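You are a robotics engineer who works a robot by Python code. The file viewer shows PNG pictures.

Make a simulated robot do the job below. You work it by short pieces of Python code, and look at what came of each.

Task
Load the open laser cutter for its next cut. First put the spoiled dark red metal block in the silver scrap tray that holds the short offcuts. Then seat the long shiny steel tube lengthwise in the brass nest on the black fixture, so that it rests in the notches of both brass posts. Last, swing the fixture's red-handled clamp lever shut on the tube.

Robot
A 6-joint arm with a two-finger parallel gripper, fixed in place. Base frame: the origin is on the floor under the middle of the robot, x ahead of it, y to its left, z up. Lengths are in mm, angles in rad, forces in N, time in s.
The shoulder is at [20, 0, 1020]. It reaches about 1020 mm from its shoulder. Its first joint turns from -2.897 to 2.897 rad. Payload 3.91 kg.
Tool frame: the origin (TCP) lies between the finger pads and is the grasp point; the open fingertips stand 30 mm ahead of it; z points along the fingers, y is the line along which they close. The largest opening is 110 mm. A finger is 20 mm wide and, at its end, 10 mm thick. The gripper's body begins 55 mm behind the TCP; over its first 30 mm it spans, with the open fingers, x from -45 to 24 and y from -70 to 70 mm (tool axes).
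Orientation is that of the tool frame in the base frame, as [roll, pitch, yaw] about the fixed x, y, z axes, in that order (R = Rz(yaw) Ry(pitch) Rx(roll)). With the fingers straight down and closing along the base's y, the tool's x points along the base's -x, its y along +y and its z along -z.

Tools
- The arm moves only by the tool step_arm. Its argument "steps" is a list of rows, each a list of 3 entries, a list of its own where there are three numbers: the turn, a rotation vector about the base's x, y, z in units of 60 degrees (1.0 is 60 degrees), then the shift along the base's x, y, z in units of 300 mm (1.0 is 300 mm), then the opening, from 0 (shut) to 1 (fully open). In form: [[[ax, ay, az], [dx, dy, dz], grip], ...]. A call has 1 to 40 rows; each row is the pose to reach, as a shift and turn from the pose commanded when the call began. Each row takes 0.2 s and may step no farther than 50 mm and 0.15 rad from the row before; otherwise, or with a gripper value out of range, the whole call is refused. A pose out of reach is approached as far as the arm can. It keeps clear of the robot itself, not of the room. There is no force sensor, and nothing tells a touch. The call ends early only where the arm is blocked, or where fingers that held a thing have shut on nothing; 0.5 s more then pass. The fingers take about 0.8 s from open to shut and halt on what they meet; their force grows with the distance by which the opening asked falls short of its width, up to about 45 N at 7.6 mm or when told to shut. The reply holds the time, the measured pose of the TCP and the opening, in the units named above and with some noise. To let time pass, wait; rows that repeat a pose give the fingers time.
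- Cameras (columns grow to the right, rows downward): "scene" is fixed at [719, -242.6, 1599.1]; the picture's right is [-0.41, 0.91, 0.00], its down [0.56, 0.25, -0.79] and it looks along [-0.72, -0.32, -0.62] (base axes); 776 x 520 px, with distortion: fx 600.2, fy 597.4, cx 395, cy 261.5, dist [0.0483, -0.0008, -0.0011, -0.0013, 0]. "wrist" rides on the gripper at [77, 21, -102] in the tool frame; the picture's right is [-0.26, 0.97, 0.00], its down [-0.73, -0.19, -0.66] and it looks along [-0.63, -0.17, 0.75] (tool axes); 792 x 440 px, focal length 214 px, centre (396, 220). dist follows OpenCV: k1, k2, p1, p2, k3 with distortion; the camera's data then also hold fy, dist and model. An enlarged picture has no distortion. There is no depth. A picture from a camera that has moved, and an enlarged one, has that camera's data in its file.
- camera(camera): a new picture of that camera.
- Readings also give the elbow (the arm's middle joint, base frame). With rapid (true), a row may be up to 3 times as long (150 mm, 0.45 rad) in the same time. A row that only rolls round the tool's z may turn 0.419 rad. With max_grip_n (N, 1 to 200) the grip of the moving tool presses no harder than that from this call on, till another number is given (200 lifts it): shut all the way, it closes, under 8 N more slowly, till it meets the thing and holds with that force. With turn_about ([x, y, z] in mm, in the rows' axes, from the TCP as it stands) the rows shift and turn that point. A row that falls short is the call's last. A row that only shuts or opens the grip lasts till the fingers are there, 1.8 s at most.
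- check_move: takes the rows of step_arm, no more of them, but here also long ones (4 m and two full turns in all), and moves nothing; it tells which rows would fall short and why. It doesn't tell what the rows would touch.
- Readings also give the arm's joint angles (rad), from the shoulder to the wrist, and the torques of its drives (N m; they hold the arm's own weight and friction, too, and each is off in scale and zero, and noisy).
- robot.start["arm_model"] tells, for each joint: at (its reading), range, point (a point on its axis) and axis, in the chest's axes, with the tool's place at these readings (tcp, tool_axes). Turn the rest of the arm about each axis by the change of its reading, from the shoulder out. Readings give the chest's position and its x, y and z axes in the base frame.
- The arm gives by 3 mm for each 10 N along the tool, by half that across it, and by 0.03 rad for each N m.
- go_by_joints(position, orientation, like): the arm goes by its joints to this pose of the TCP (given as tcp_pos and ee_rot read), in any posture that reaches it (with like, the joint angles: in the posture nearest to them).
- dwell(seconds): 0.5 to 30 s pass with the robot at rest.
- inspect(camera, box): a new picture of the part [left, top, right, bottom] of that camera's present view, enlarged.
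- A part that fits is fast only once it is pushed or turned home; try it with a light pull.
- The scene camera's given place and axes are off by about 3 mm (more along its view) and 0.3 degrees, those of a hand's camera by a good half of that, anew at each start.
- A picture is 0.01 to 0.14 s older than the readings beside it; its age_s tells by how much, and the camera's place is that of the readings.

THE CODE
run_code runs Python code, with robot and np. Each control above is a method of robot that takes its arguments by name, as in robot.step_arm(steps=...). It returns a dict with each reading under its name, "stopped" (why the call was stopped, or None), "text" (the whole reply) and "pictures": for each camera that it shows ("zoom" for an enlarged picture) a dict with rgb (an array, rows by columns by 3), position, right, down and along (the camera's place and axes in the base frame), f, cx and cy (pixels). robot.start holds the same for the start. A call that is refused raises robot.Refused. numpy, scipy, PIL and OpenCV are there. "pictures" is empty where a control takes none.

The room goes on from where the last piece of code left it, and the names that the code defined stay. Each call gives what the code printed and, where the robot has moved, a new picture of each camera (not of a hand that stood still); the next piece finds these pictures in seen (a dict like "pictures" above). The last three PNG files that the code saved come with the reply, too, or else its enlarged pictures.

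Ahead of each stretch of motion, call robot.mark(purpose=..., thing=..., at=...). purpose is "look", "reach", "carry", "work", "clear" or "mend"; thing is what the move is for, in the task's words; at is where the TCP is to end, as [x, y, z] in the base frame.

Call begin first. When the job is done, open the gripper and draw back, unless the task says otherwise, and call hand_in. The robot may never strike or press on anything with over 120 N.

Request:
begin()

```text
The code runs in /workdir/runs/start0.
time_s: 0.0
tcp_pos: [-67.1, -362.4, 1268.8]
ee_rot: [-3.141, -0.003, 3.141]
opening: 110.0
joint angles: [1.805, 0.007, 0.0, 1.407, -0.002, 1.728, -1.805]
joint torques: [-0.53, -7.99, 0.43, -10.57, -0.08, -0.04, -0.07]
elbow: [26.1, 27.9, 1440.7]
chest position: [-0.4, -0.3, 1019.4]
chest axes: [[1.0, 0.0, 0.0], [0.0, 1.0, 0.0], [0.0, 0.0, 1.0]]
at 0 s; pictures: scene, wrist
```

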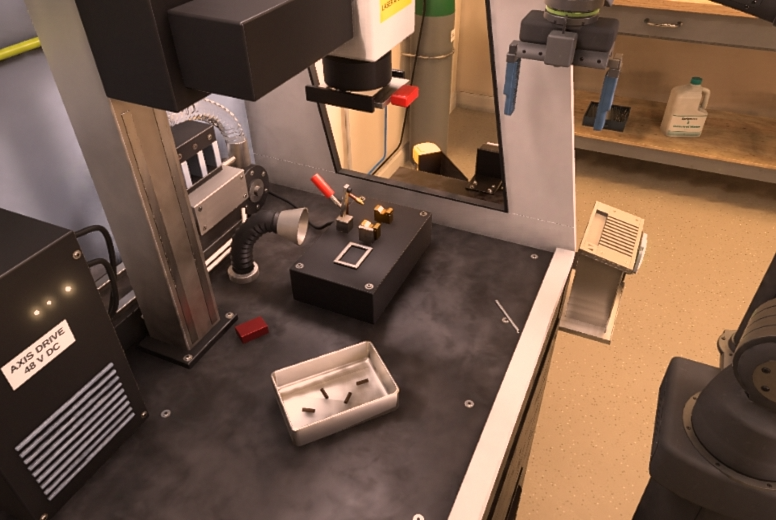

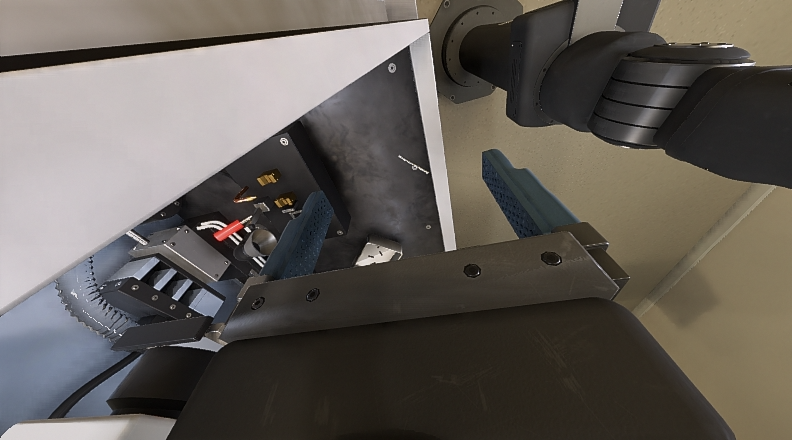

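```python
print(robot.start.keys())
for k,v in robot.start.items():
    if k!='pictures': print(k, v)
for k,p in robot.start['pictures'].items():
    print(k,{a:(b if a!='rgb' else b.shape) for a,b in p.items()})
r1=robot.inspect(camera='scene', box=[280,160,440,300])
print(r1['text'])
r2=robot.inspect(camera='scene', box=[470,280,550,350])
r3=robot.inspect(camera='scene', box=[215,295,295,360])
print({a:(b if a!='rgb' else b.shape) for a,b in r1['pictures']['zoom'].items()})
```

```text
dict_keys(['stopped', 'text', 'time_s', 'tcp_pos', 'ee_rot', 'opening', 'joint angles', 'joint torques', 'elbow', 'chest position', 'chest axes', 'pictures', 'arm_model'])
stopped None
text time_s: 0.0
tcp_pos: [-67.1, -362.4, 1268.8]
ee_rot: [-3.141, -0.003, 3.141]
opening: 110.0
joint angles: [1.805, 0.007, 0.0, 1.407, -0.002, 1.728, -1.805]
joint torques: [-0.53, -7.99, 0.43, -10.57, -0.08, -0.04, -0.07]
elbow: [26.1, 27.9, 1440.7]
chest position: [-0.4, -0.3, 1019.4]
chest axes: [[1.0, 0.0, 0.0], [0.0, 1.0, 0.0], [0.0, 0.0, 1.0]]
time_s 0.0
tcp_pos [-67.1, -362.4, 1268.8]
ee_rot [-3.141, -0.003, 3.141]
opening 110.0
joint angles [1.805, 0.007, 0.0, 1.407, -0.002, 1.728, -1.805]
joint torques [-0.53, -7.99, 0.43, -10.57, -0.08, -0.04, -0.07]
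elbow [26.1, 27.9, 1440.7]
chest position [-0.4, -0.3, 1019.4]
chest axes [[1.0, 0.0, 0.0], [0.0, 1.0, 0.0], [0.0, 0.0, 1.0]]
arm_model {'at': [1.80415, 0.00646, 0.0, 1.40621, -0.00262, 1.7277, -1.80397], 'range': [[-2.86234, 2.86234], [-1.46608, 2.05949], [0.0, 0.0], [0.03491, 2.6529], [-2.86234, 2.86234], [-2.00713, 2.00713], [-3.00197, 3.00197]], 'point': [[20.0, 0.0, -170.0], [20.0, 0.0, 0.0], [19.8, -0.8, 126.0], [26.3, 26.5, 420.2], [-4.0, -101.0, 410.7], [-66.1, -362.4, 453.5], [-66.3, -362.4, 383.5]], 'axis': [[0.0, 0.0, -1.0], [0.9729, -0.2313, 0.0], [0.0, 0.0, 0.0], [0.9729, -0.2313, 0.0], [-0.2284, -0.9608, 0.1574], [0.9728, -0.2317, -0.0026], [-0.0027, -0.0005, -1.0]], 'slides': [False, False, False, False, False, False, False], 'tcp': [-66.7, -362.5, 248.5], 'tool_axes': [[-1.0, 0.0006, 0.0027], [0.0006, 1.0, -0.0005], [-0.0027, -0.0005, -1.0]]}
scene {'position': array([ 719. , -242.6, 1599.1]), 'right': array([-0.4108,  0.9117,  0.    ]), 'down': array([ 0.5647,  0.2544, -0.7851]), 'along': array([-0.7158, -0.3225, -0.6193]), 'f': 600.2, 'cx': 395.0, 'cy': 261.5, 'fy': 597.4, 'dist': array([ 0.0483, -0.0008, -0.0011, -0.0013,  0.    ]), 'model': 'radial', 'age_s': 0.026, 'rgb': (520, 776, 3)}
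wrist {'position': array([-145.1, -341.2, 1371. ]), 'right': array([ 0.2589,  0.9659, -0.0013]), 'down': array([ 0.7311, -0.1951,  0.6539]), 'along': array([ 0.6314, -0.1702, -0.7566]), 'f': 213.9, 'cx': 396.0, 'cy': 220.0, 'age_s': 0.052, 'rgb': (440, 792, 3)}
3.70 times; it has an f, cx and cy of its own
{'position': array([ 719. , -242.6, 1599.1]), 'right': array([-0.4108,  0.9117,  0.    ]), 'down': array([ 0.5647,  0.2544, -0.7851]), 'along': array([-0.7158, -0.3225, -0.6193]), 'f': 2219.1, 'cx': 516.7, 'cy': 376.3, 'age_s': 0.026, 'rgb': (519, 776, 3)}
at 0 s; pictures: 002_zoom.png, 003_zoom.png, 004_zoom.png
```

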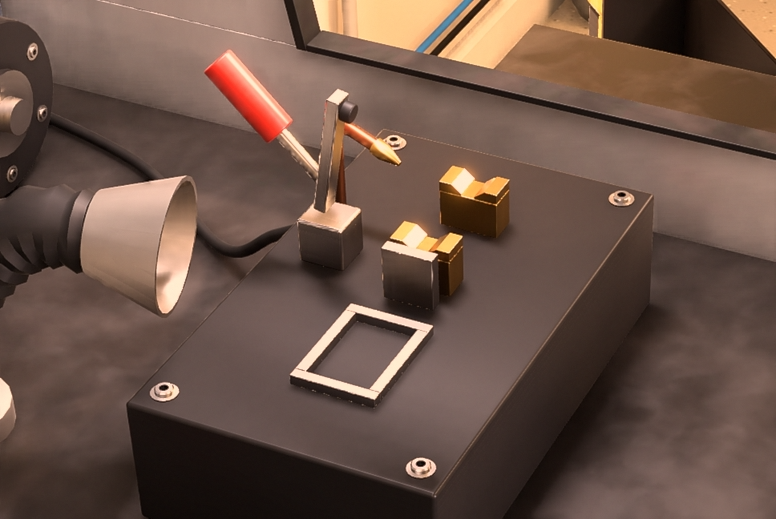

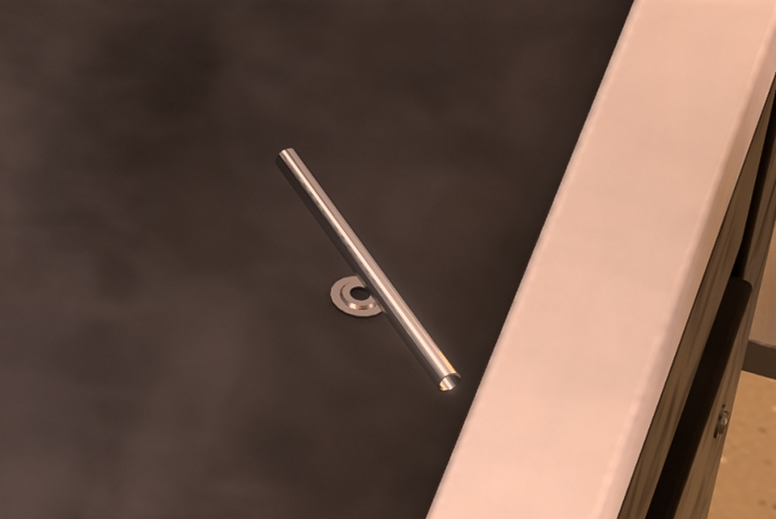

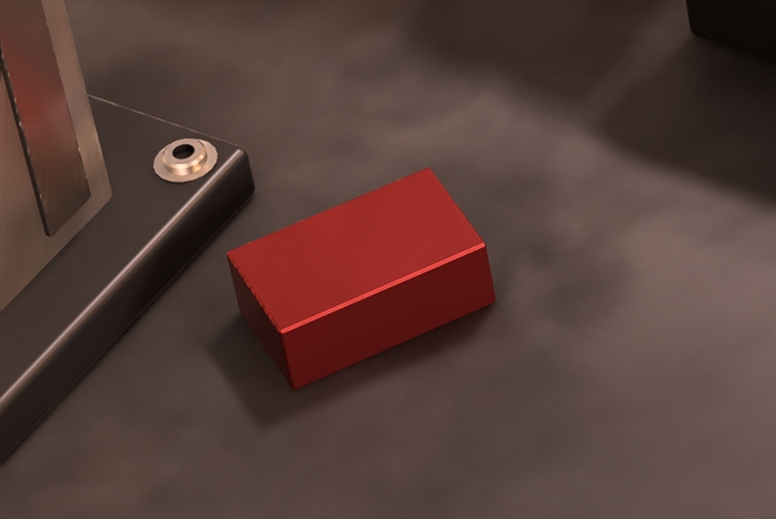

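```python
import cv2, json
from PIL import Image
from scipy.spatial.transform import Rotation as Rot
S0=robot.start['pictures']['scene']; W0=robot.start['pictures']['wrist']
Zfix=r1['pictures']['zoom']; Ztube=r2['pictures']['zoom']; Zblk=r3['pictures']['zoom']
def ray(p,u,v):
    fy=p.get('fy',p['f'])
    if p.get('dist') is not None:
        K=np.array([[p['f'],0,p['cx']],[0,fy,p['cy']],[0,0,1.]])
        x,y=cv2.undistortPoints(np.array([[[u,v]]],float),K,np.array(p['dist']))[0,0]
    else:
        x,y=(u-p['cx'])/p['f'],(v-p['cy'])/fy
    d=np.array(p['along'])+x*np.array(p['right'])+y*np.array(p['down'])
    return np.array(p['position'],float), d/np.linalg.norm(d)
def atz(p,u,v,z):
    o,d=ray(p,u,v); return o+d*(z-o[2])/d[2]
def tri(*obs):
    A=np.zeros((3,3));b=np.zeros(3);rs=[]
    for p,u,v in obs:
        o,d=ray(p,u,v);M=np.eye(3)-np.outer(d,d);A+=M;b+=M@o;rs.append((o,M))
    x=np.linalg.solve(A,b)
    return x,[round(float(np.linalg.norm(M@(x-o))),1) for o,M in rs]
def proj(p,X):
    X=np.array(X,float)-np.array(p['position'])
    z=X@p['along'];x=X@p['right']/z;y=X@p['down']/z
    if p.get('dist') is not None:
        k1,k2,p1,p2,k3=p['dist'];r=x*x+y*y;s=1+k1*r+k2*r*r+k3*r**3
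        x,y=x*s+2*p1*x*y+p2*(r+2*x*x),y*s+p1*(r+2*y*y)+2*p2*x*y
    return np.array([p['cx']+p['f']*x,p['cy']+p.get('fy',p['f'])*y])
np.set_printoptions(precision=1,suppress=True)
def zoom(cam,box):
    r=robot.inspect(camera=cam,box=[int(b) for b in box]); return r['pictures']['zoom']
Wfix=zoom('wrist',[200,125,360,245])
Wtube=zoom('wrist',[370,135,460,195])
Wall=zoom('wrist',[300,10,500,280])
```

```text
at 0 s; pictures: 005_zoom.png, 006_zoom.png, 007_zoom.png
```

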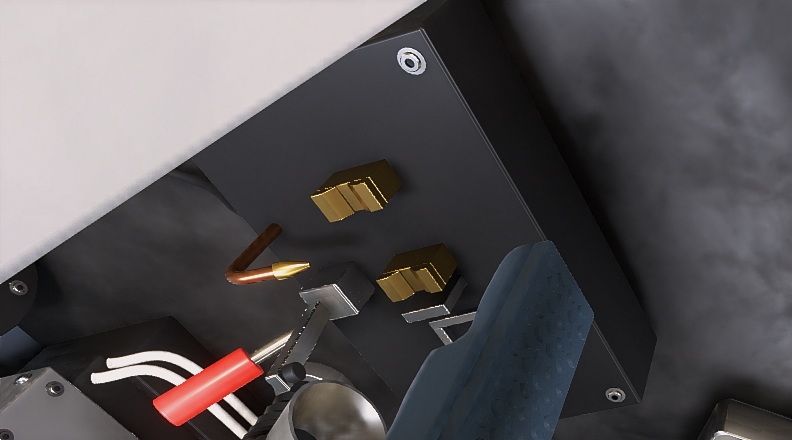

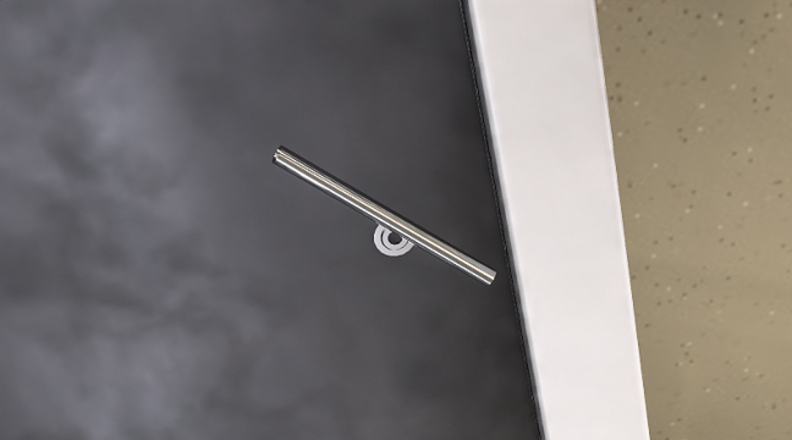

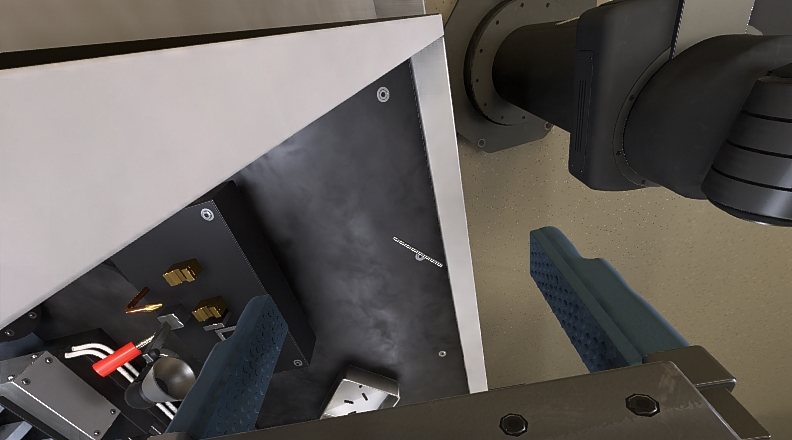

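```python
print('table screw tube', tri((Ztube,358,296),(Wtube,394,238)))
print('table screw corner', tri((S0,534.5,256.5),(Wall,383,94)))
print('table screw 3', tri((S0,469,403.5),(Wall,442.5,353.5)))
print('tube end A', tri((Ztube,285,155),(Wtube,276,154)))
print('tube end B', tri((Ztube,450,382),(Wtube,493,278)))
print('fix screw 1', tri((Zfix,621,197),(Wfix,411,61)))
print('fix screw 2', tri((Zfix,421,466),(Wfix,615,395)))
print('fix corner 1', tri((Zfix,653,194),(Wfix,421,29)))
print('fix corner 2', tri((Zfix,436,495),(Wfix,640,400)))
print('nozzle tip', tri((Zfix,400,163),(Wfix,309,265)))
print('handle end', tri((Zfix,217,61),(Wfix,163,412)))
print('handle base', tri((Zfix,280,131),(Wfix,252,362)))
print('pad', tri((Zfix,349,111),(Wfix,294,372)))
```

```text
table screw tube (array([  59.4, -358. ,  975.7]), [0.5, 0.5])
table screw corner (array([-110.8, -357.4,  975.8]), [0.2, 0.2])
table screw 3 (array([ 229., -358.,  975.]), [0.8, 0.8])
tube end A (array([  26.7, -383.2,  977.7]), [0.7, 0.7])
tube end B (array([  77.5, -334.1,  977.6]), [0.8, 0.8])
fix screw 1 (array([ -68.7, -544.6, 1037.8]), [1.0, 1.0])
fix screw 2 (array([ 137.2, -544.8, 1037.7]), [0.9, 0.9])
fix corner 1 (array([ -79.1, -533.2, 1036.4]), [0.8, 0.8])
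fix corner 2 (array([ 147.2, -533.6, 1034.9]), [0.8, 0.8])
nozzle tip (array([  -5.7, -624.6, 1072.2]), [0.5, 0.5])
handle end (array([  23. , -695.3, 1121.7]), [0.2, 0.2])
handle base (array([  24.2, -666.1, 1095. ]), [0.3, 0.3])
pad (array([  23.4, -632.1, 1112.7]), [0.8, 0.8])
at 0 s; pictures: none, as the robot has not moved
```

```python
Zcl=zoom('scene',[300,165,400,250])
Wcl=zoom('wrist',[208,160,310,245])
Ztray=zoom('scene',[260,330,410,455])
```

```text
at 0 s; pictures: 008_zoom.png, 009_zoom.png, 010_zoom.png
```

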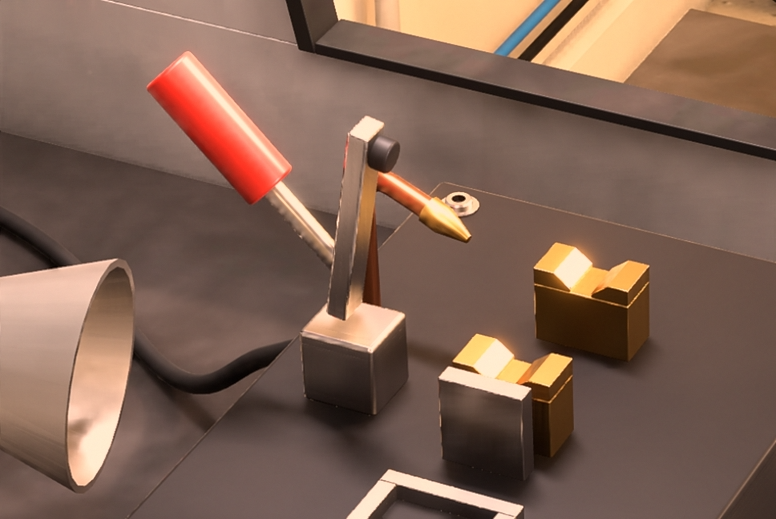

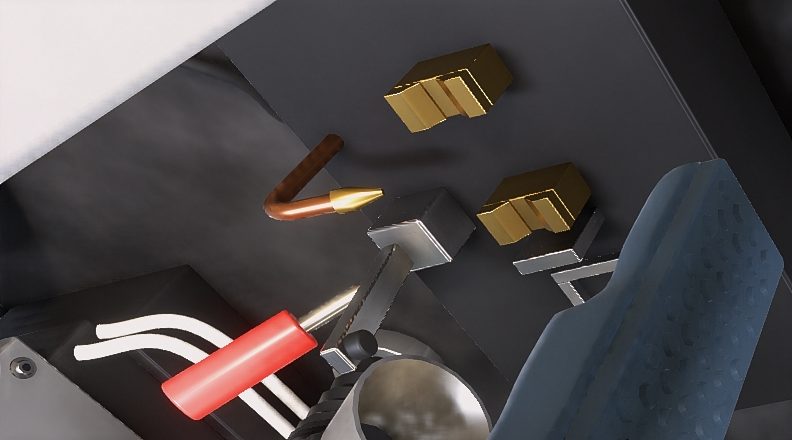

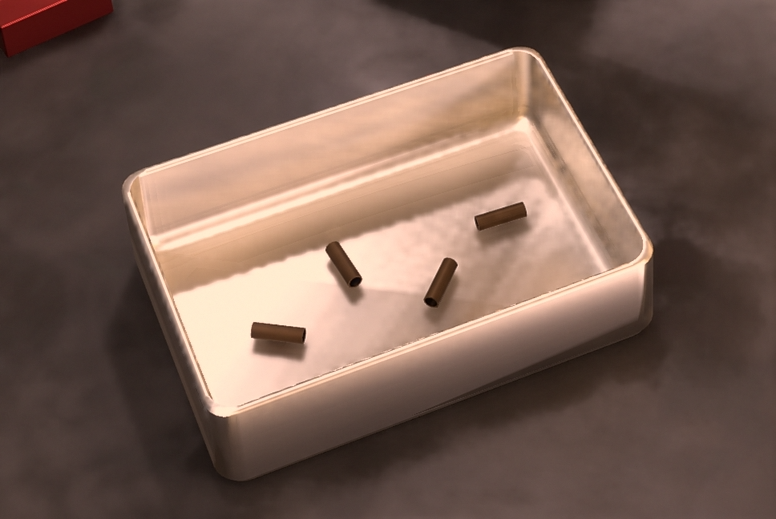

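```python
# far post (x small): top outer corners
print('postA top -y,-x', tri((Zcl,555,243),(Wcl,385,96)))
print('postA top -y,+x', tri((Zcl,535,267),(Wcl,411,131)))
print('postA top +y,-x', tri((Zcl,649,266),(Wcl,460,77)))
print('postA top +y,+x', tri((Zcl,630,292),(Wcl,485,112)))
print('postB top -y,-x', tri((Zcl,477,335),(Wcl,478,214)))
print('postB top -y,+x', tri((Zcl,454,361),(Wcl,501,245)))
print('postB top +y,-x', tri((Zcl,573,358),(Wcl,547,197)))
print('postB top +y,+x', tri((Zcl,551,387),(Wcl,570,228)))
print('stop top -y,-x', tri((Zcl,447,368),(Wcl,514,263)))
print('stop top -y,+x', tri((Zcl,440,377),(Wcl,521,274)))
print('stop top +y,-x', tri((Zcl,531,389),(Wcl,573,250)))
print('stop top +y,+x', tri((Zcl,524,399),(Wcl,580,261)))
print('clampbase top -y,+x', atz(Zcl,302,331,1058))
print('clampbase top +y,+x', tri((Zcl,372,350),(Wcl,450,260)))
print('clampbase top +y,-x', tri((Zcl,405,312),(Wcl,419,220)))
print('arm top', tri((Zcl,366,127),(Wcl,338,360)))
print('handle end', tri((Zcl,168,70),(Wcl,176,402)))
print('handle base', tri((Zcl,272,186),(Wcl,302,327)))
print('rod at arm', tri((Zcl,332,256),(Wcl,356,295)))
print('block bottom', [atz(Zblk,u,v,974.5) for u,v in [(293,389),(495,302),(240,311)]])
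for h in (12,14,16,18):
    print(h,'block top', [atz(Zblk,u,v,974.5+h) for u,v in [(281,332),(485,243),(227,254),(430,168)]])
print('tray bottom', [atz(Ztray,u,v,974.5) for u,v in [(232,481),(652,325)]])
for h in (30,35,40):
    print(h,'tray top', [atz(Ztray,u,v,974.5+h) for u,v in [(215,418),(660,258),(530,42),(118,178)]])
print('offcuts', [atz(Ztray,u,v,979) for u,v in [(278,333),(343,264),(441,282),(500,216)]])
```

```text
postA top -y,-x (array([ -31.2, -611.6, 1058.6]), [0.9, 0.9])
postA top -y,+x (array([ -18.1, -611.5, 1059. ]), [0.7, 0.7])
postA top +y,-x (array([ -31.1, -583.7, 1059. ]), [0.8, 0.8])
postA top +y,+x (array([ -18. , -583.5, 1058.9]), [0.5, 0.5])
postB top -y,-x (array([  16.8, -611.3, 1058.6]), [0.8, 0.8])
postB top -y,+x (array([  30.5, -611.2, 1059.1]), [0.7, 0.7])
postB top +y,-x (array([  16.5, -583.7, 1059. ]), [0.8, 0.8])
postB top +y,+x (array([  30.3, -583.5, 1058.8]), [0.6, 0.6])
stop top -y,-x (array([  37.3, -609.6, 1061.6]), [0.8, 0.8])
stop top -y,+x (array([  42. , -609.4, 1062.1]), [0.5, 0.5])
stop top +y,-x (array([  37.3, -585.6, 1062. ]), [0.8, 0.8])
stop top +y,+x (array([  42.1, -585.5, 1062.3]), [0.5, 0.5])
clampbase top -y,+x [  32.5 -655.4 1058. ]
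clampbase top +y,+x (array([  32.5, -634.3, 1057.5]), [0.5, 0.5])
clampbase top +y,-x (array([  14.2, -633.8, 1057.9]), [1.0, 1.0])
arm top (array([  23.5, -637.1, 1118.7]), [0.9, 0.9])
handle end (array([  23.3, -695.1, 1122. ]), [0.1, 0.1])
handle base (array([  23.7, -666.2, 1094.3]), [0.5, 0.5])
rod at arm (array([  24.2, -651. , 1079.6]), [2.1, 2.1])
block bottom [array([ 259.6, -687.1,  974.5]), array([ 226.2, -666.3,  974.5]), array([ 247.3, -707.5,  974.5])]
12 block top [array([ 257.7, -688.7,  986.5]), array([ 223.7, -668.3,  986.5]), array([ 245.4, -709.4,  986.5]), array([ 211.2, -688.7,  986.5])]
14 block top [array([ 259.2, -687.3,  988.5]), array([ 225.3, -666.9,  988.5]), array([ 246.9, -707.9,  988.5]), array([ 212.9, -687.2,  988.5])]
16 block top [array([ 260.7, -685.8,  990.5]), array([ 226.9, -665.5,  990.5]), array([ 248.5, -706.4,  990.5]), array([ 214.5, -685.8,  990.5])]
18 block top [array([ 262.2, -684.4,  992.5]), array([ 228.6, -664.1,  992.5]), array([ 250. , -704.8,  992.5]), array([ 216.2, -684.3,  992.5])]
tray bottom [array([ 373.7, -527.2,  974.5]), array([ 272.3, -438.5,  974.5])]
30 tray top [array([ 374.4, -528.8, 1004.5]), array([ 270. , -437. , 1004.5]), array([ 205.2, -512.5, 1004.5]), array([ 310.6, -603.7, 1004.5])]
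35 tray top [array([ 377.3, -526.4, 1009.5]), array([ 273.8, -435.3, 1009.5]), array([ 209.5, -510.2, 1009.5]), array([ 314. , -600.6, 1009.5])]
40 tray top [array([ 380.2, -524. , 1014.5]), array([ 277.6, -433.7, 1014.5]), array([ 213.8, -508. , 1014.5]), array([ 317.4, -597.6, 1014.5])]
offcuts [array([ 325.2, -540. ,  979. ]), array([ 293.8, -535. ,  979. ]), array([ 287.5, -503.7,  979. ]), array([ 256.3, -498.8,  979. ])]
at 0 s; pictures: none, as the robot has not moved
```

```python
Zhead=zoom('scene',[260,0,460,135])
Whead=zoom('wrist',[0,260,300,440])
Zgr=zoom('scene',[470,0,680,150])
```

```text
at 0 s; pictures: 011_zoom.png, 012_zoom.png, 013_zoom.png
```

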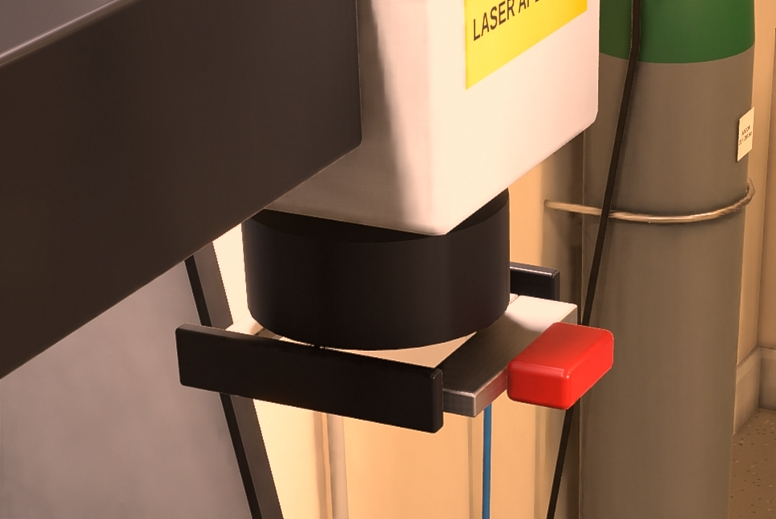

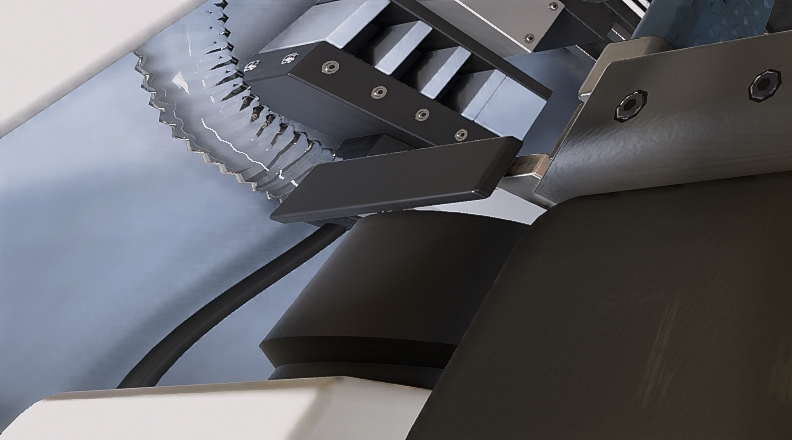

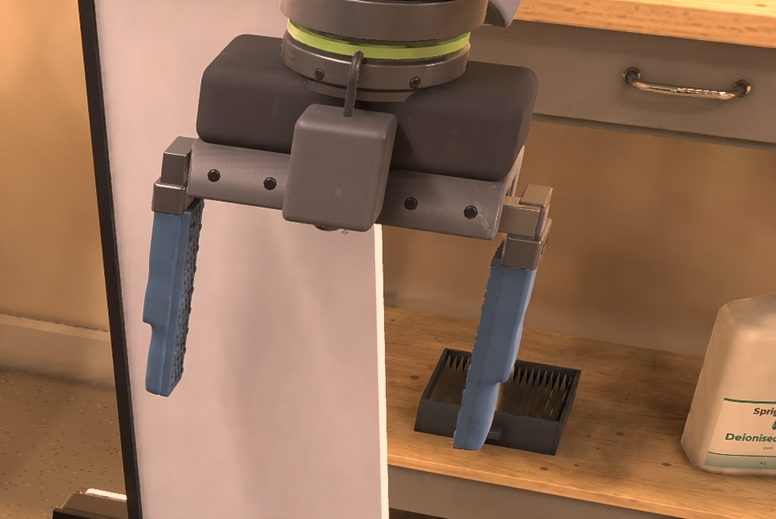

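```python
print('far rail +y top', tri((Zhead,558,270),(Whead,480,192)))
zt=tri((Zhead,558,270),(Whead,480,192))[0]
def atax(p,u,v,ax,val):
    o,d=ray(p,u,v); return o+d*(val-o[ax])/d[ax]
for uv in [(272,218),(313,165),(512,137),(474,191)]:
    print(' rail', atax(Whead,*uv,0,zt[0]))
for n,uv in dict(nearrail_top_py=(438,372),nearrail_top_my=(178,328),red_top1=(565,380),red_top2=(612,333)).items():
    print(n, atz(Zhead,*uv,zt[2]))
print('column base', [atz(S0,u,v,983) for u,v in [(238,314),(189,361),(139,343)]])
print('column foot', [atz(S0,u,v,983) for u,v in [(222,319),(187,351),(153,339)]])
print('drive box foot', [atz(S0,u,v,975) for u,v in [(147,418),(53,520)]])
print('front rim', [atz(S0,u,v,990) for u,v in [(556,249),(575,251),(449,519),(484,519)]])
print('front rim', tri((S0,556,249),(Wall,411,58)), tri((S0,575,251),(Wall,443,36)))
print('side wall foot', [atz(S0,u,v,975) for u,v in [(555,253),(432,224),(270,183)]])
print('hose base', atz(S0,243,272,980))
print('cone', tri((Zfix,176,245),(Wfix,337,432)))
```

```text
far rail +y top (array([  -2.4, -553.8, 1301.5]), [1.3, 1.3])
 rail [  -2.4 -649.5 1300.5]
 rail [  -2.4 -653.9 1280.8]
 rail [  -2.4 -555.1 1281.2]
 rail [  -2.4 -556.  1299.9]
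nearrail_top_py [  89.7 -555.3 1301.5]
nearrail_top_my [  92.6 -648.5 1301.5]
red_top1 [  79.  -516.4 1301.5]
red_top2 [  38.1 -517.4 1301.5]
column base [array([ 218.2, -724. ,  983. ]), array([ 322.3, -728.5,  983. ]), array([ 323.2, -813.9,  983. ])]
column foot [array([ 236.6, -738.9,  983. ]), array([ 308.5, -743.1,  983. ]), array([ 309.3, -801.7,  983. ])]
drive box foot [array([ 414.2, -719.4,  975. ]), array([ 556. , -715.9,  975. ])]
front rim [array([-127. , -327.3,  990. ]), array([-134.3, -297.3,  990. ]), array([ 393.2, -326.8,  990. ]), array([ 377.9, -293.3,  990. ])]
front rim (array([-129.8, -327.2,  988. ]), [0.4, 0.4]) (array([-136.8, -297.8,  988.1]), [0.4, 0.4])
side wall foot [array([-135.8, -328.4,  975. ]), array([-131.2, -551.6,  975. ]), array([-132.1, -900.9,  975. ])]
hose base [ 130.1 -778.5  980. ]
cone (array([  91.4, -679.7, 1075.5]), [0.5, 0.5])
at 0 s; pictures: none, as the robot has not moved
```

```python
for z in (1330,1340,1350):
    print(z, atz(Zhead,444,234,z), atz(Zhead,598,121,z), atz(Zhead,265,207,z))
for x in (90,100,110):
    b=atax(Zhead,360,145,0,x); print('beam',b, atz(S0,250,101,b[2]), atz(S0,181,86,b[2]))
Zcol=zoom('scene',[120,250,290,375])
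Zcol2=zoom('scene',[60,0,360,200])
Warm=zoom('wrist',[480,0,792,200])
```

```text
1330 [  50.2 -571.7 1330. ] [ -75.1 -570.5 1330. ] [  52.1 -636.4 1330. ]
1340 [  75.1 -559.4 1340. ] [ -45.6 -558.3 1340. ] [  76.9 -621.8 1340. ]
1350 [  99.9 -547.2 1350. ] [ -16.1 -546.1 1350. ] [ 101.6 -607.2 1350. ]
beam [  90.  -579.6 1368.9] [ 288.  -584.3 1368.9] [ 286.9 -664.4 1368.9]
beam [ 100.  -574.2 1372.6] [ 294.8 -578.9 1372.6] [ 293.7 -657.7 1372.6]
beam [ 110.  -568.9 1376.2] [ 301.7 -573.5 1376.2] [ 300.6 -651.  1376.2]
at 0 s; pictures: 014_zoom.png, 015_zoom.png, 016_zoom.png
```

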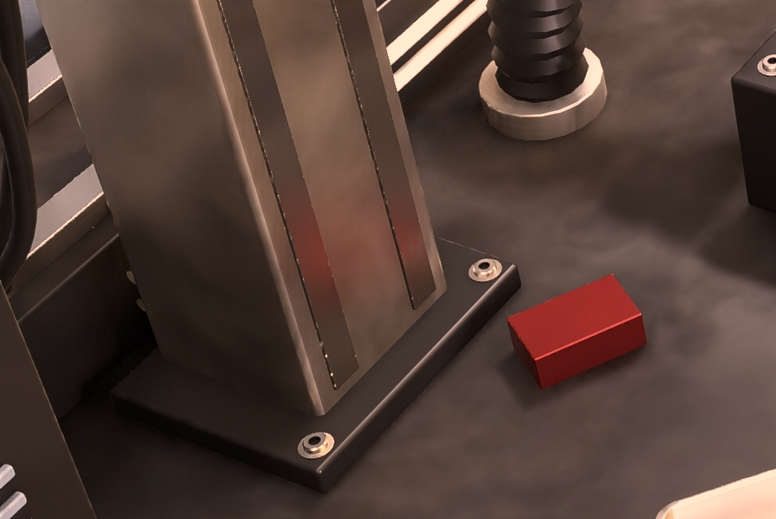

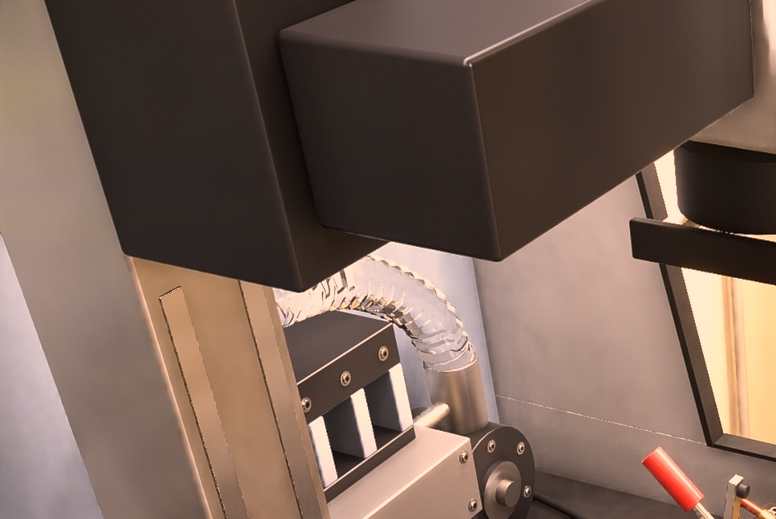

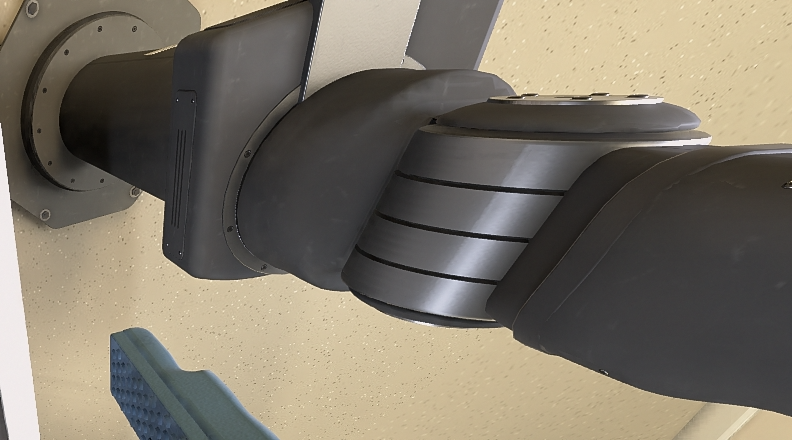

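```python
from scipy.optimize import least_squares
from scipy.interpolate import CubicSpline, PchipInterpolator
from scipy.spatial.transform import Slerp
print('plate', [atz(Zcol,u,v,974.5) for u,v in [(521,285),(323,493),(114,413)]])
print('col', [atz(Zcol,u,v,984) for u,v in [(446,291),(320,417),(163,358)]])
AM=robot.start['arm_model']; CH=np.array([0,0,1020.])
def fk(q,full=False):
    R=np.eye(3);t=np.zeros(3);pts=[];axs=[]
    for i in range(7):
        p=np.array(AM['point'][i]);a=np.array(AM['axis'][i])
        pts.append(R@p+t+CH);axs.append(R@a)
        if np.linalg.norm(a)<.5: continue
        Ri=Rot.from_rotvec(a/np.linalg.norm(a)*(q[i]-AM['at'][i])).as_matrix()
        t=t+R@(p-Ri@p);R=R@Ri
    P=R@np.array(AM['tcp'])+t+CH; RT=R@np.array(AM['tool_axes']).T
    return (P,RT,pts,axs) if full else (P,RT)
def ik(P,R,q0):
    idx=[0,1,3,4,5,6]
    def f(x):
        q=np.zeros(7);q[idx]=x;p,r=fk(q)
        return np.r_[p-P,300*Rot.from_matrix(r@R.T).as_rotvec()]
    s=least_squares(f,np.array(q0)[idx]);q=np.zeros(7);q[idx]=s.x;return q
def Rz(d): return Rot.from_euler('z',d,degrees=True).as_matrix()
def Rx(d): return Rot.from_euler('x',d,degrees=True).as_matrix()
def Ry(d): return Rot.from_euler('y',d,degrees=True).as_matrix()
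def ori(yaw,lean=0,leandir=90):
    # yaw: direction of tool x; wrist leans by `lean` toward compass direction leandir
    R=Rz(yaw)@np.diag([1.,-1,-1]); a=np.radians(leandir+90)
    return Rot.from_rotvec(np.radians(lean)*np.array([np.cos(a),np.sin(a),0])).as_matrix()@R
BOX=dict(table=([-132,-900,900],[700,-300,974.5]),rim=([-132,-327,900],[700,-295,988]),
 wall=([-160,-900,900],[-132,-300,1700]),fix=([-79,-672,974],[148,-533,1036]),
 col=([232,-805,974],[310,-737,1700]),plate=([216,-815,974],[324,-724,985]),
 head=([-4,-654,1280],[93,-545,1345]),tab=([30,-550,1280],[80,-513,1303]),white=([-20,-660,1345],[104,-545,1600]),
 beam=([100,-665,1368],[300,-572,1450]),carr=([215,-740,1335],[320,-655,1600]),drive=([410,-900,974],[700,-715,1300]),
 cone=([65,-725,1048],[118,-675,1103]))
def boxpts(lo,hi,s=8):
    g=[np.linspace(l,h,max(2,int(np.ceil((h-l)/s))+1)) for l,h in zip(lo,hi)]
    P=np.stack(np.meshgrid(*g),-1).reshape(-1,3)
    m=(np.isclose(P,lo)|np.isclose(P,hi)).any(1);return P[m]
def handparts(w):
    f=np.vstack([boxpts([-10,w/2,2],[10,w/2+10,30],3),boxpts([-10,w/2,-55],[10,w/2+15,2],4)])
    return dict(fing=np.vstack([f,f*[1,-1,1]]),body=np.vstack([boxpts([-24,-70,-85],[24,70,-55]),boxpts([-48,-20,-105],[0,20,-55]),boxpts([-36,-66,-122],[36,66,-85])]),
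      cam=boxpts([30,-10,-135],[102,52,-85]))
def bdist(P,b):
    lo,hi=np.array(b[0]),np.array(b[1]);d=np.maximum(lo-P,P-hi)
    return np.linalg.norm(np.maximum(d,0),axis=1)+np.minimum(d.max(1),0)
def clear(P,R,w,q,boxes=None):
    boxes=boxes or BOX
    _,_,pts,axs=fk(q,True);out={}
    parts={k:(v@R.T+P,0) for k,v in handparts(w).items()}
    L=lambda a,b:np.linspace(a,b,20)
    parts['flange']=(L(P-R[:,2]*150,pts[5]),42)
    parts['wrist']=(L(pts[5]-axs[5]*25,pts[5]+axs[5]*25),58)
    parts['fore']=(L(pts[5],pts[4]),58)
    for k,(p,r) in parts.items():
        for n,b in boxes.items(): out[(k,n)]=bdist(p,b).min()-r
    return out
class St: pass
st=St(); st.P=np.array([-66.8,-362.5,1268.6]); st.R=fk(AM['at'])[1]; st.R=Rot.from_matrix(st.R).as_matrix(); st.w=110.; st.q=np.array(robot.start['joint angles'])
def audit(poses,thr=30,boxes=None):
    q=st.q.copy();worst={};Q=[]
    for i,(P,R,w) in enumerate(poses):
        q=ik(P,R,q);Q.append(q)
        for k,v in clear(P,R,w,q,boxes).items():
            if k not in worst or v<worst[k][0]: worst[k]=(round(float(v),1),i)
    print(len(poses),'rows;',sorted([(v,k) for k,v in worst.items() if v[0]<thr]))
    Q=np.array(Q);print('q end',np.round(Q[-1],2).tolist(),'min',np.round(Q.min(0),2).tolist(),'max',np.round(Q.max(0),2).tolist(),'dq',np.round(np.abs(np.diff(np.vstack([st.q,Q]),axis=0)).max(0),2).tolist())
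def rows(poses):
    return [[(Rot.from_matrix(R@st.R.T).as_rotvec()/np.radians(60)).tolist(),((P-st.P)/300).tolist(),float(np.clip(w/110,0,1))] for P,R,w in poses]
def timed(fn,v=38,wv=0.125,ain=2.5,aout=3.5,slow=None):
    # fn(s)->(P,R,w), s in 0..1 ; smooth speed profile
    ss=np.linspace(0,1,601);ps=[fn(s) for s in ss]
    c=np.array([max(np.linalg.norm(b[0]-a[0])/v,Rot.from_matrix(b[1]@a[1].T).magnitude()/wv,1e-6) for a,b in zip(ps,ps[1:])])
    if slow is not None: c=c*np.array([slow(s) for s in ss[1:]])
    C=np.r_[0,np.cumsum(c)];n=max(2,int(np.ceil(C[-1]+(ain+aout)/2)))
    t=np.linspace(0,n,n*20+1);sm=lambda x:0.5-0.5*np.cos(np.pi*np.clip(x,0,1))
    vel=sm(t/ain)*sm((n-t)/aout);D=np.cumsum(vel);D=D/D[-1]*C[-1]
    return [fn(float(np.interp(D[20*i],C,ss))) for i in range(1,n+1)]
def bez(pts,s):
    p=[np.array(x,float) for x in pts]
    while len(p)>1: p=[a+(b-a)*s for a,b in zip(p,p[1:])]
    return p[0]
def sstep(s,a=0,b=1):
    x=np.clip((s-a)/(b-a),0,1);return x*x*(3-2*x)
def rlerp(A,B,s): return Rot.from_rotvec(Rot.from_matrix(B@A.T).as_rotvec()*s).as_matrix()@A
def line(P1,R1=None,w1=None,**k):
    P0,R0,w0=st.P.copy(),st.R.copy(),st.w
    R1=R0 if R1 is None else R1;w1=w0 if w1 is None else w1
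    return timed(lambda s:(P0+(P1-P0)*s,rlerp(R0,R1,s),w0+(w1-w0)*s),**k)
LOG=[]
def go(poses,**k):
    r=robot.step_arm(steps=rows(poses),**k)
    st.P,st.R,st.w=poses[-1][0].copy(),poses[-1][1].copy(),poses[-1][2];st.q=np.array(r['joint angles']);LOG.append(r)
    Rm=Rot.from_euler('xyz',r['ee_rot']).as_matrix()
    print(r['text']);print('stopped',r['stopped'],'err',np.array(r['tcp_pos'])-st.P,'rot err mrad',1000*Rot.from_matrix(Rm@st.R.T).as_rotvec())
    return r
Rb=ori(59,24,59); blk=np.array([236.4,-686.9,974.5])
Pb=blk+[0,0,6.8]-Rb[:,2]*30 - 1.5*np.array([np.cos(np.radians(59)),np.sin(np.radians(59)),0])
Ppre=Pb-Rb[:,2]*55
P0,R0=st.P.copy(),st.R.copy()
cp=[P0,[120,-380,1200],Ppre-Rb[:,2]*130,Ppre]
tr=timed(lambda s:(bez(cp,s),rlerp(R0,Rb,sstep(s,0,0.95)),110-50*sstep(s,0.1,0.7)))
audit(tr,60);print(Pb,Ppre)
audit([(Pb,Rb,60)],60)
print(robot.check_move(steps=rows(tr))['text'])
```

```text
plate [array([ 219.5, -724.4,  974.5]), array([ 328.3, -724.9,  974.5]), array([ 328.7, -813.5,  974.5])]
col [array([ 240.6, -739.5,  984. ]), array([ 307.7, -740.5,  984. ]), array([ 307.7, -807.8,  984. ])]
23 rows; [((-12.1, 0), ('cam', 'wall')), ((-12.1, 0), ('wrist', 'wall')), ((-4.9, 17), ('wrist', 'beam')), ((8.3, 17), ('fore', 'beam')), ((12.3, 0), ('fore', 'wall')), ((12.9, 7), ('body', 'tab')), ((24.3, 17), ('flange', 'beam')), ((26.6, 7), ('fing', 'tab')), ((28.1, 0), ('flange', 'wall')), ((29.5, 9), ('body', 'head')), ((31.9, 19), ('wrist', 'carr')), ((33.8, 0), ('body', 'wall')), ((36.6, 9), ('body', 'white')), ((39.6, 22), ('fing', 'col')), ((42.9, 22), ('body', 'col')), ((43.6, 11), ('wrist', 'white')), ((46.1, 19), ('fore', 'carr')), ((50.6, 9), ('fing', 'head')), ((53.0, 22), ('fing', 'table')), ((55.9, 12), ('wrist', 'head')), ((57.2, 22), ('fing', 'plate')),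 ((59.5, 0), ('fing', 'wall'))]
q end [1.13, 0.74, 0.0, 1.02, -0.38, 1.17, 1.09] min [1.11, 0.0, 0.0, 1.02, -0.38, 1.17, -1.79] max [1.79, 0.74, 0.0, 1.47, 0.02, 1.72, 1.09] dq [0.09, 0.08, 0.0, 0.06, 0.04, 0.05, 0.18]
[ 241.9 -677.7 1008.7] [ 253.4 -658.6 1059. ]
1 rows; [((2.7, 0), ('fing', 'table')), ((7.4, 0), ('fing', 'plate')), ((20.4, 0), ('fing', 'col')), ((23.6, 0), ('body', 'col')), ((47.3, 0), ('body', 'fix')), ((48.8, 0), ('fing', 'fix'))]
q end [1.16, 0.81, 0.0, 1.03, -0.38, 1.08, 1.1] min [1.16, 0.81, 0.0, 1.03, -0.38, 1.08, 1.1] max [1.16, 0.81, 0.0, 1.03, -0.38, 1.08, 1.1] dq [0.65, 0.8, 0.0, 0.38, 0.38, 0.65, 2.9]
every row is in reach
at 0 s; pictures: scene, wrist
```

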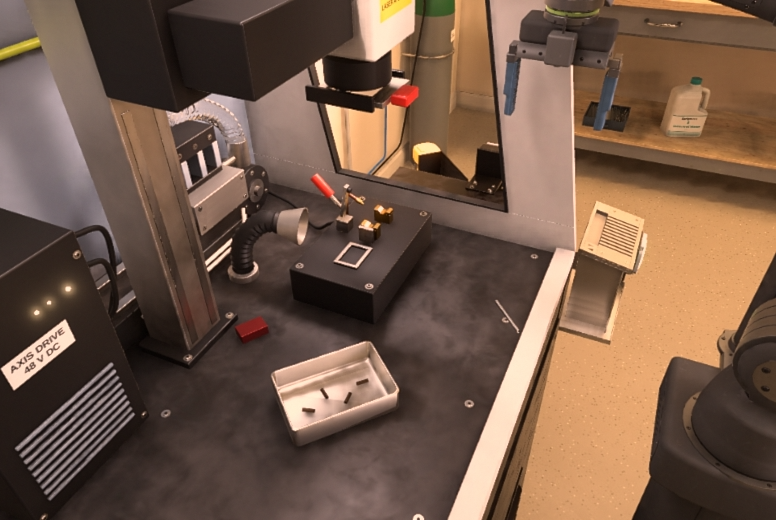

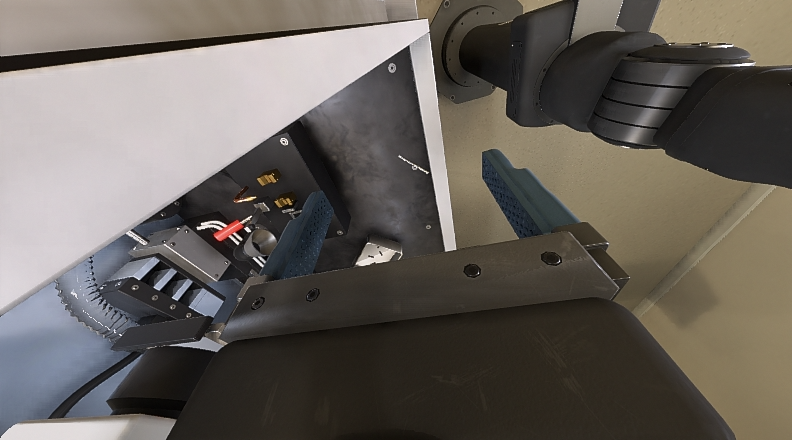

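```python
BOX['col']=([238,-808,974],[310,-737,1700]); BOX['tray']=([205,-604,974],[375,-437,1005])
print('wall edge',[atax(S0,u,v,0,-132) for u,v in [(574,245),(573,70),(572,130)]])
Ppre=Pb-Rb[:,2]*42
cp=[P0,[100,-345,1140],[255,-500,1085],Ppre-Rb[:,2]*35+[0,15,0],Ppre]
tr=timed(lambda s:(bez(cp,s),rlerp(R0,Rb,sstep(s,0,0.8)),110-50*sstep(s,0.1,0.6)))
audit(tr,70)
```

```text
wall edge [array([-132. , -300.9, 1003. ]), array([-132. , -355.7, 1289.1]), array([-132. , -340.8, 1202.2])]
24 rows; [((-13.7, 1), ('cam', 'wall')), ((-12.8, 0), ('wrist', 'wall')), ((11.6, 0), ('fore', 'wall')), ((27.4, 0), ('flange', 'wall')), ((30.7, 20), ('fing', 'tray')), ((33.2, 0), ('body', 'wall')), ((35.0, 23), ('fing', 'col')), ((38.3, 23), ('body', 'col')), ((41.1, 23), ('fing', 'table')), ((41.5, 16), ('fing', 'fix')), ((44.6, 23), ('fing', 'plate')), ((44.8, 19), ('wrist', 'beam')), ((46.2, 8), ('body', 'tab')), ((46.4, 21), ('wrist', 'carr')), ((57.1, 20), ('fore', 'beam')), ((58.8, 0), ('fing', 'wall')), ((59.4, 11), ('wrist', 'tab')), ((60.4, 22), ('fore', 'carr')), ((67.7, 10), ('body', 'head'))]
q end [1.14, 0.76, 0.0, 1.02, -0.38, 1.15, 1.09] min [1.1, -0.02, 0.0, 1.02, -0.39, 1.06, -1.79] max [1.79, 0.76, 0.0, 1.64, 0.02, 1.72, 1.13] dq [0.08, 0.09, 0.0, 0.11, 0.04, 0.08, 0.19]
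at 0 s; pictures: none, as the robot has not moved
```

```python
robot.mark(purpose='reach',thing='dark red metal block',at=Pb.tolist())
r=go(tr)
W1=r['pictures']['wrist']
c=proj(W1,blk+[0,0,7]);print(c)
W1b=zoom('wrist',[c[0]-70,c[1]-40,c[0]+70,c[1]+40])
```

```text
time_s: 5.1
tcp_pos: [250.5, -664.6, 1046.6]
ee_rot: [-3.139, 0.419, 1.028]
opening: 58.9
joint angles: [1.138, 0.759, 0.0, 1.016, -0.379, 1.152, 1.093]
joint torques: [-0.65, -26.52, 0.29, -10.3, -0.49, -0.32, -0.07]
elbow: [131.7, -242.6, 1345.6]
joints allow a turn about the tool's z of: [1.92, -4.014]
chest position: [-0.4, -0.3, 1019.4]
chest axes: [[1.0, 0.0, 0.0], [0.0, 1.0, 0.0], [0.0, 0.0, 1.0]]
stopped None err [-0.2 -1.5 -0.5] rot err mrad [ 1.1  2.1 -2.8]
Traceback (most recent call last):
  File "code11", line 4, in <module>
    W1=r['pictures']['wrist']
       ~~~~~~~~~~~~~^^^^^^^^^
KeyError: 'wrist'
at 5 s; pictures: scene, wrist
```

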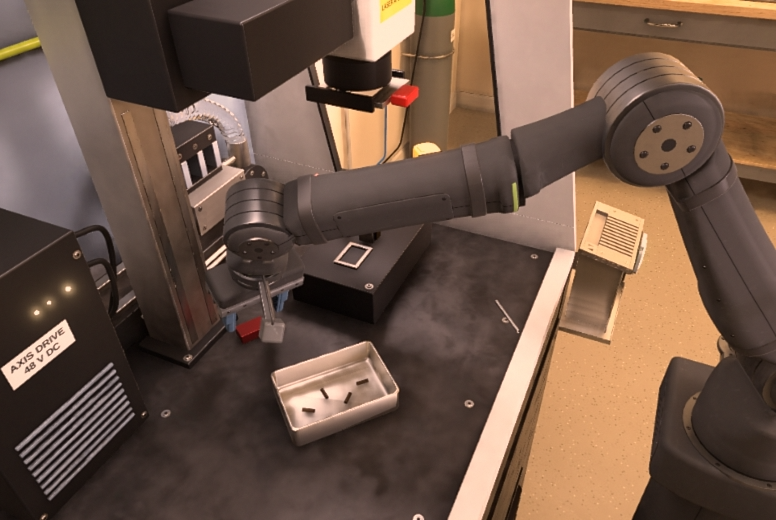

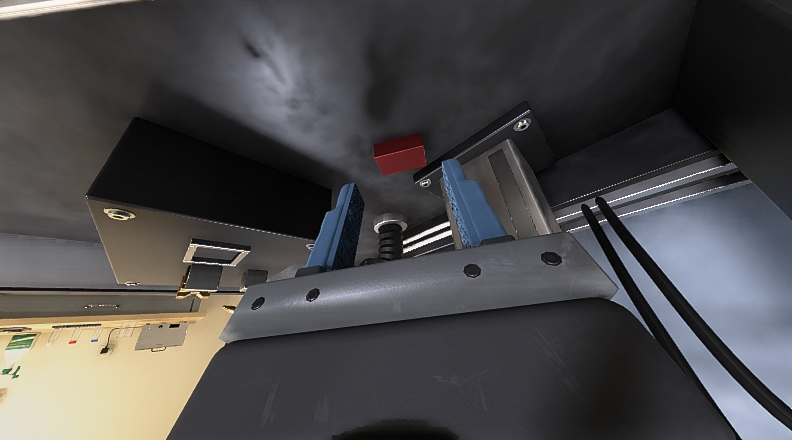

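```python
W1=seen['wrist'];S1=seen['scene']
c=proj(W1,blk+[0,0,7]);print(c)
W1b=zoom('wrist',[c[0]-70,c[1]-40,c[0]+70,c[1]+40])
W1f=zoom('wrist',[80,190,330,320])
Z1=zoom('scene',[190,165,370,355])
```

```text
[397.2 155.7]
at 5 s; pictures: 021_zoom.png, 022_zoom.png, 023_zoom.png
```

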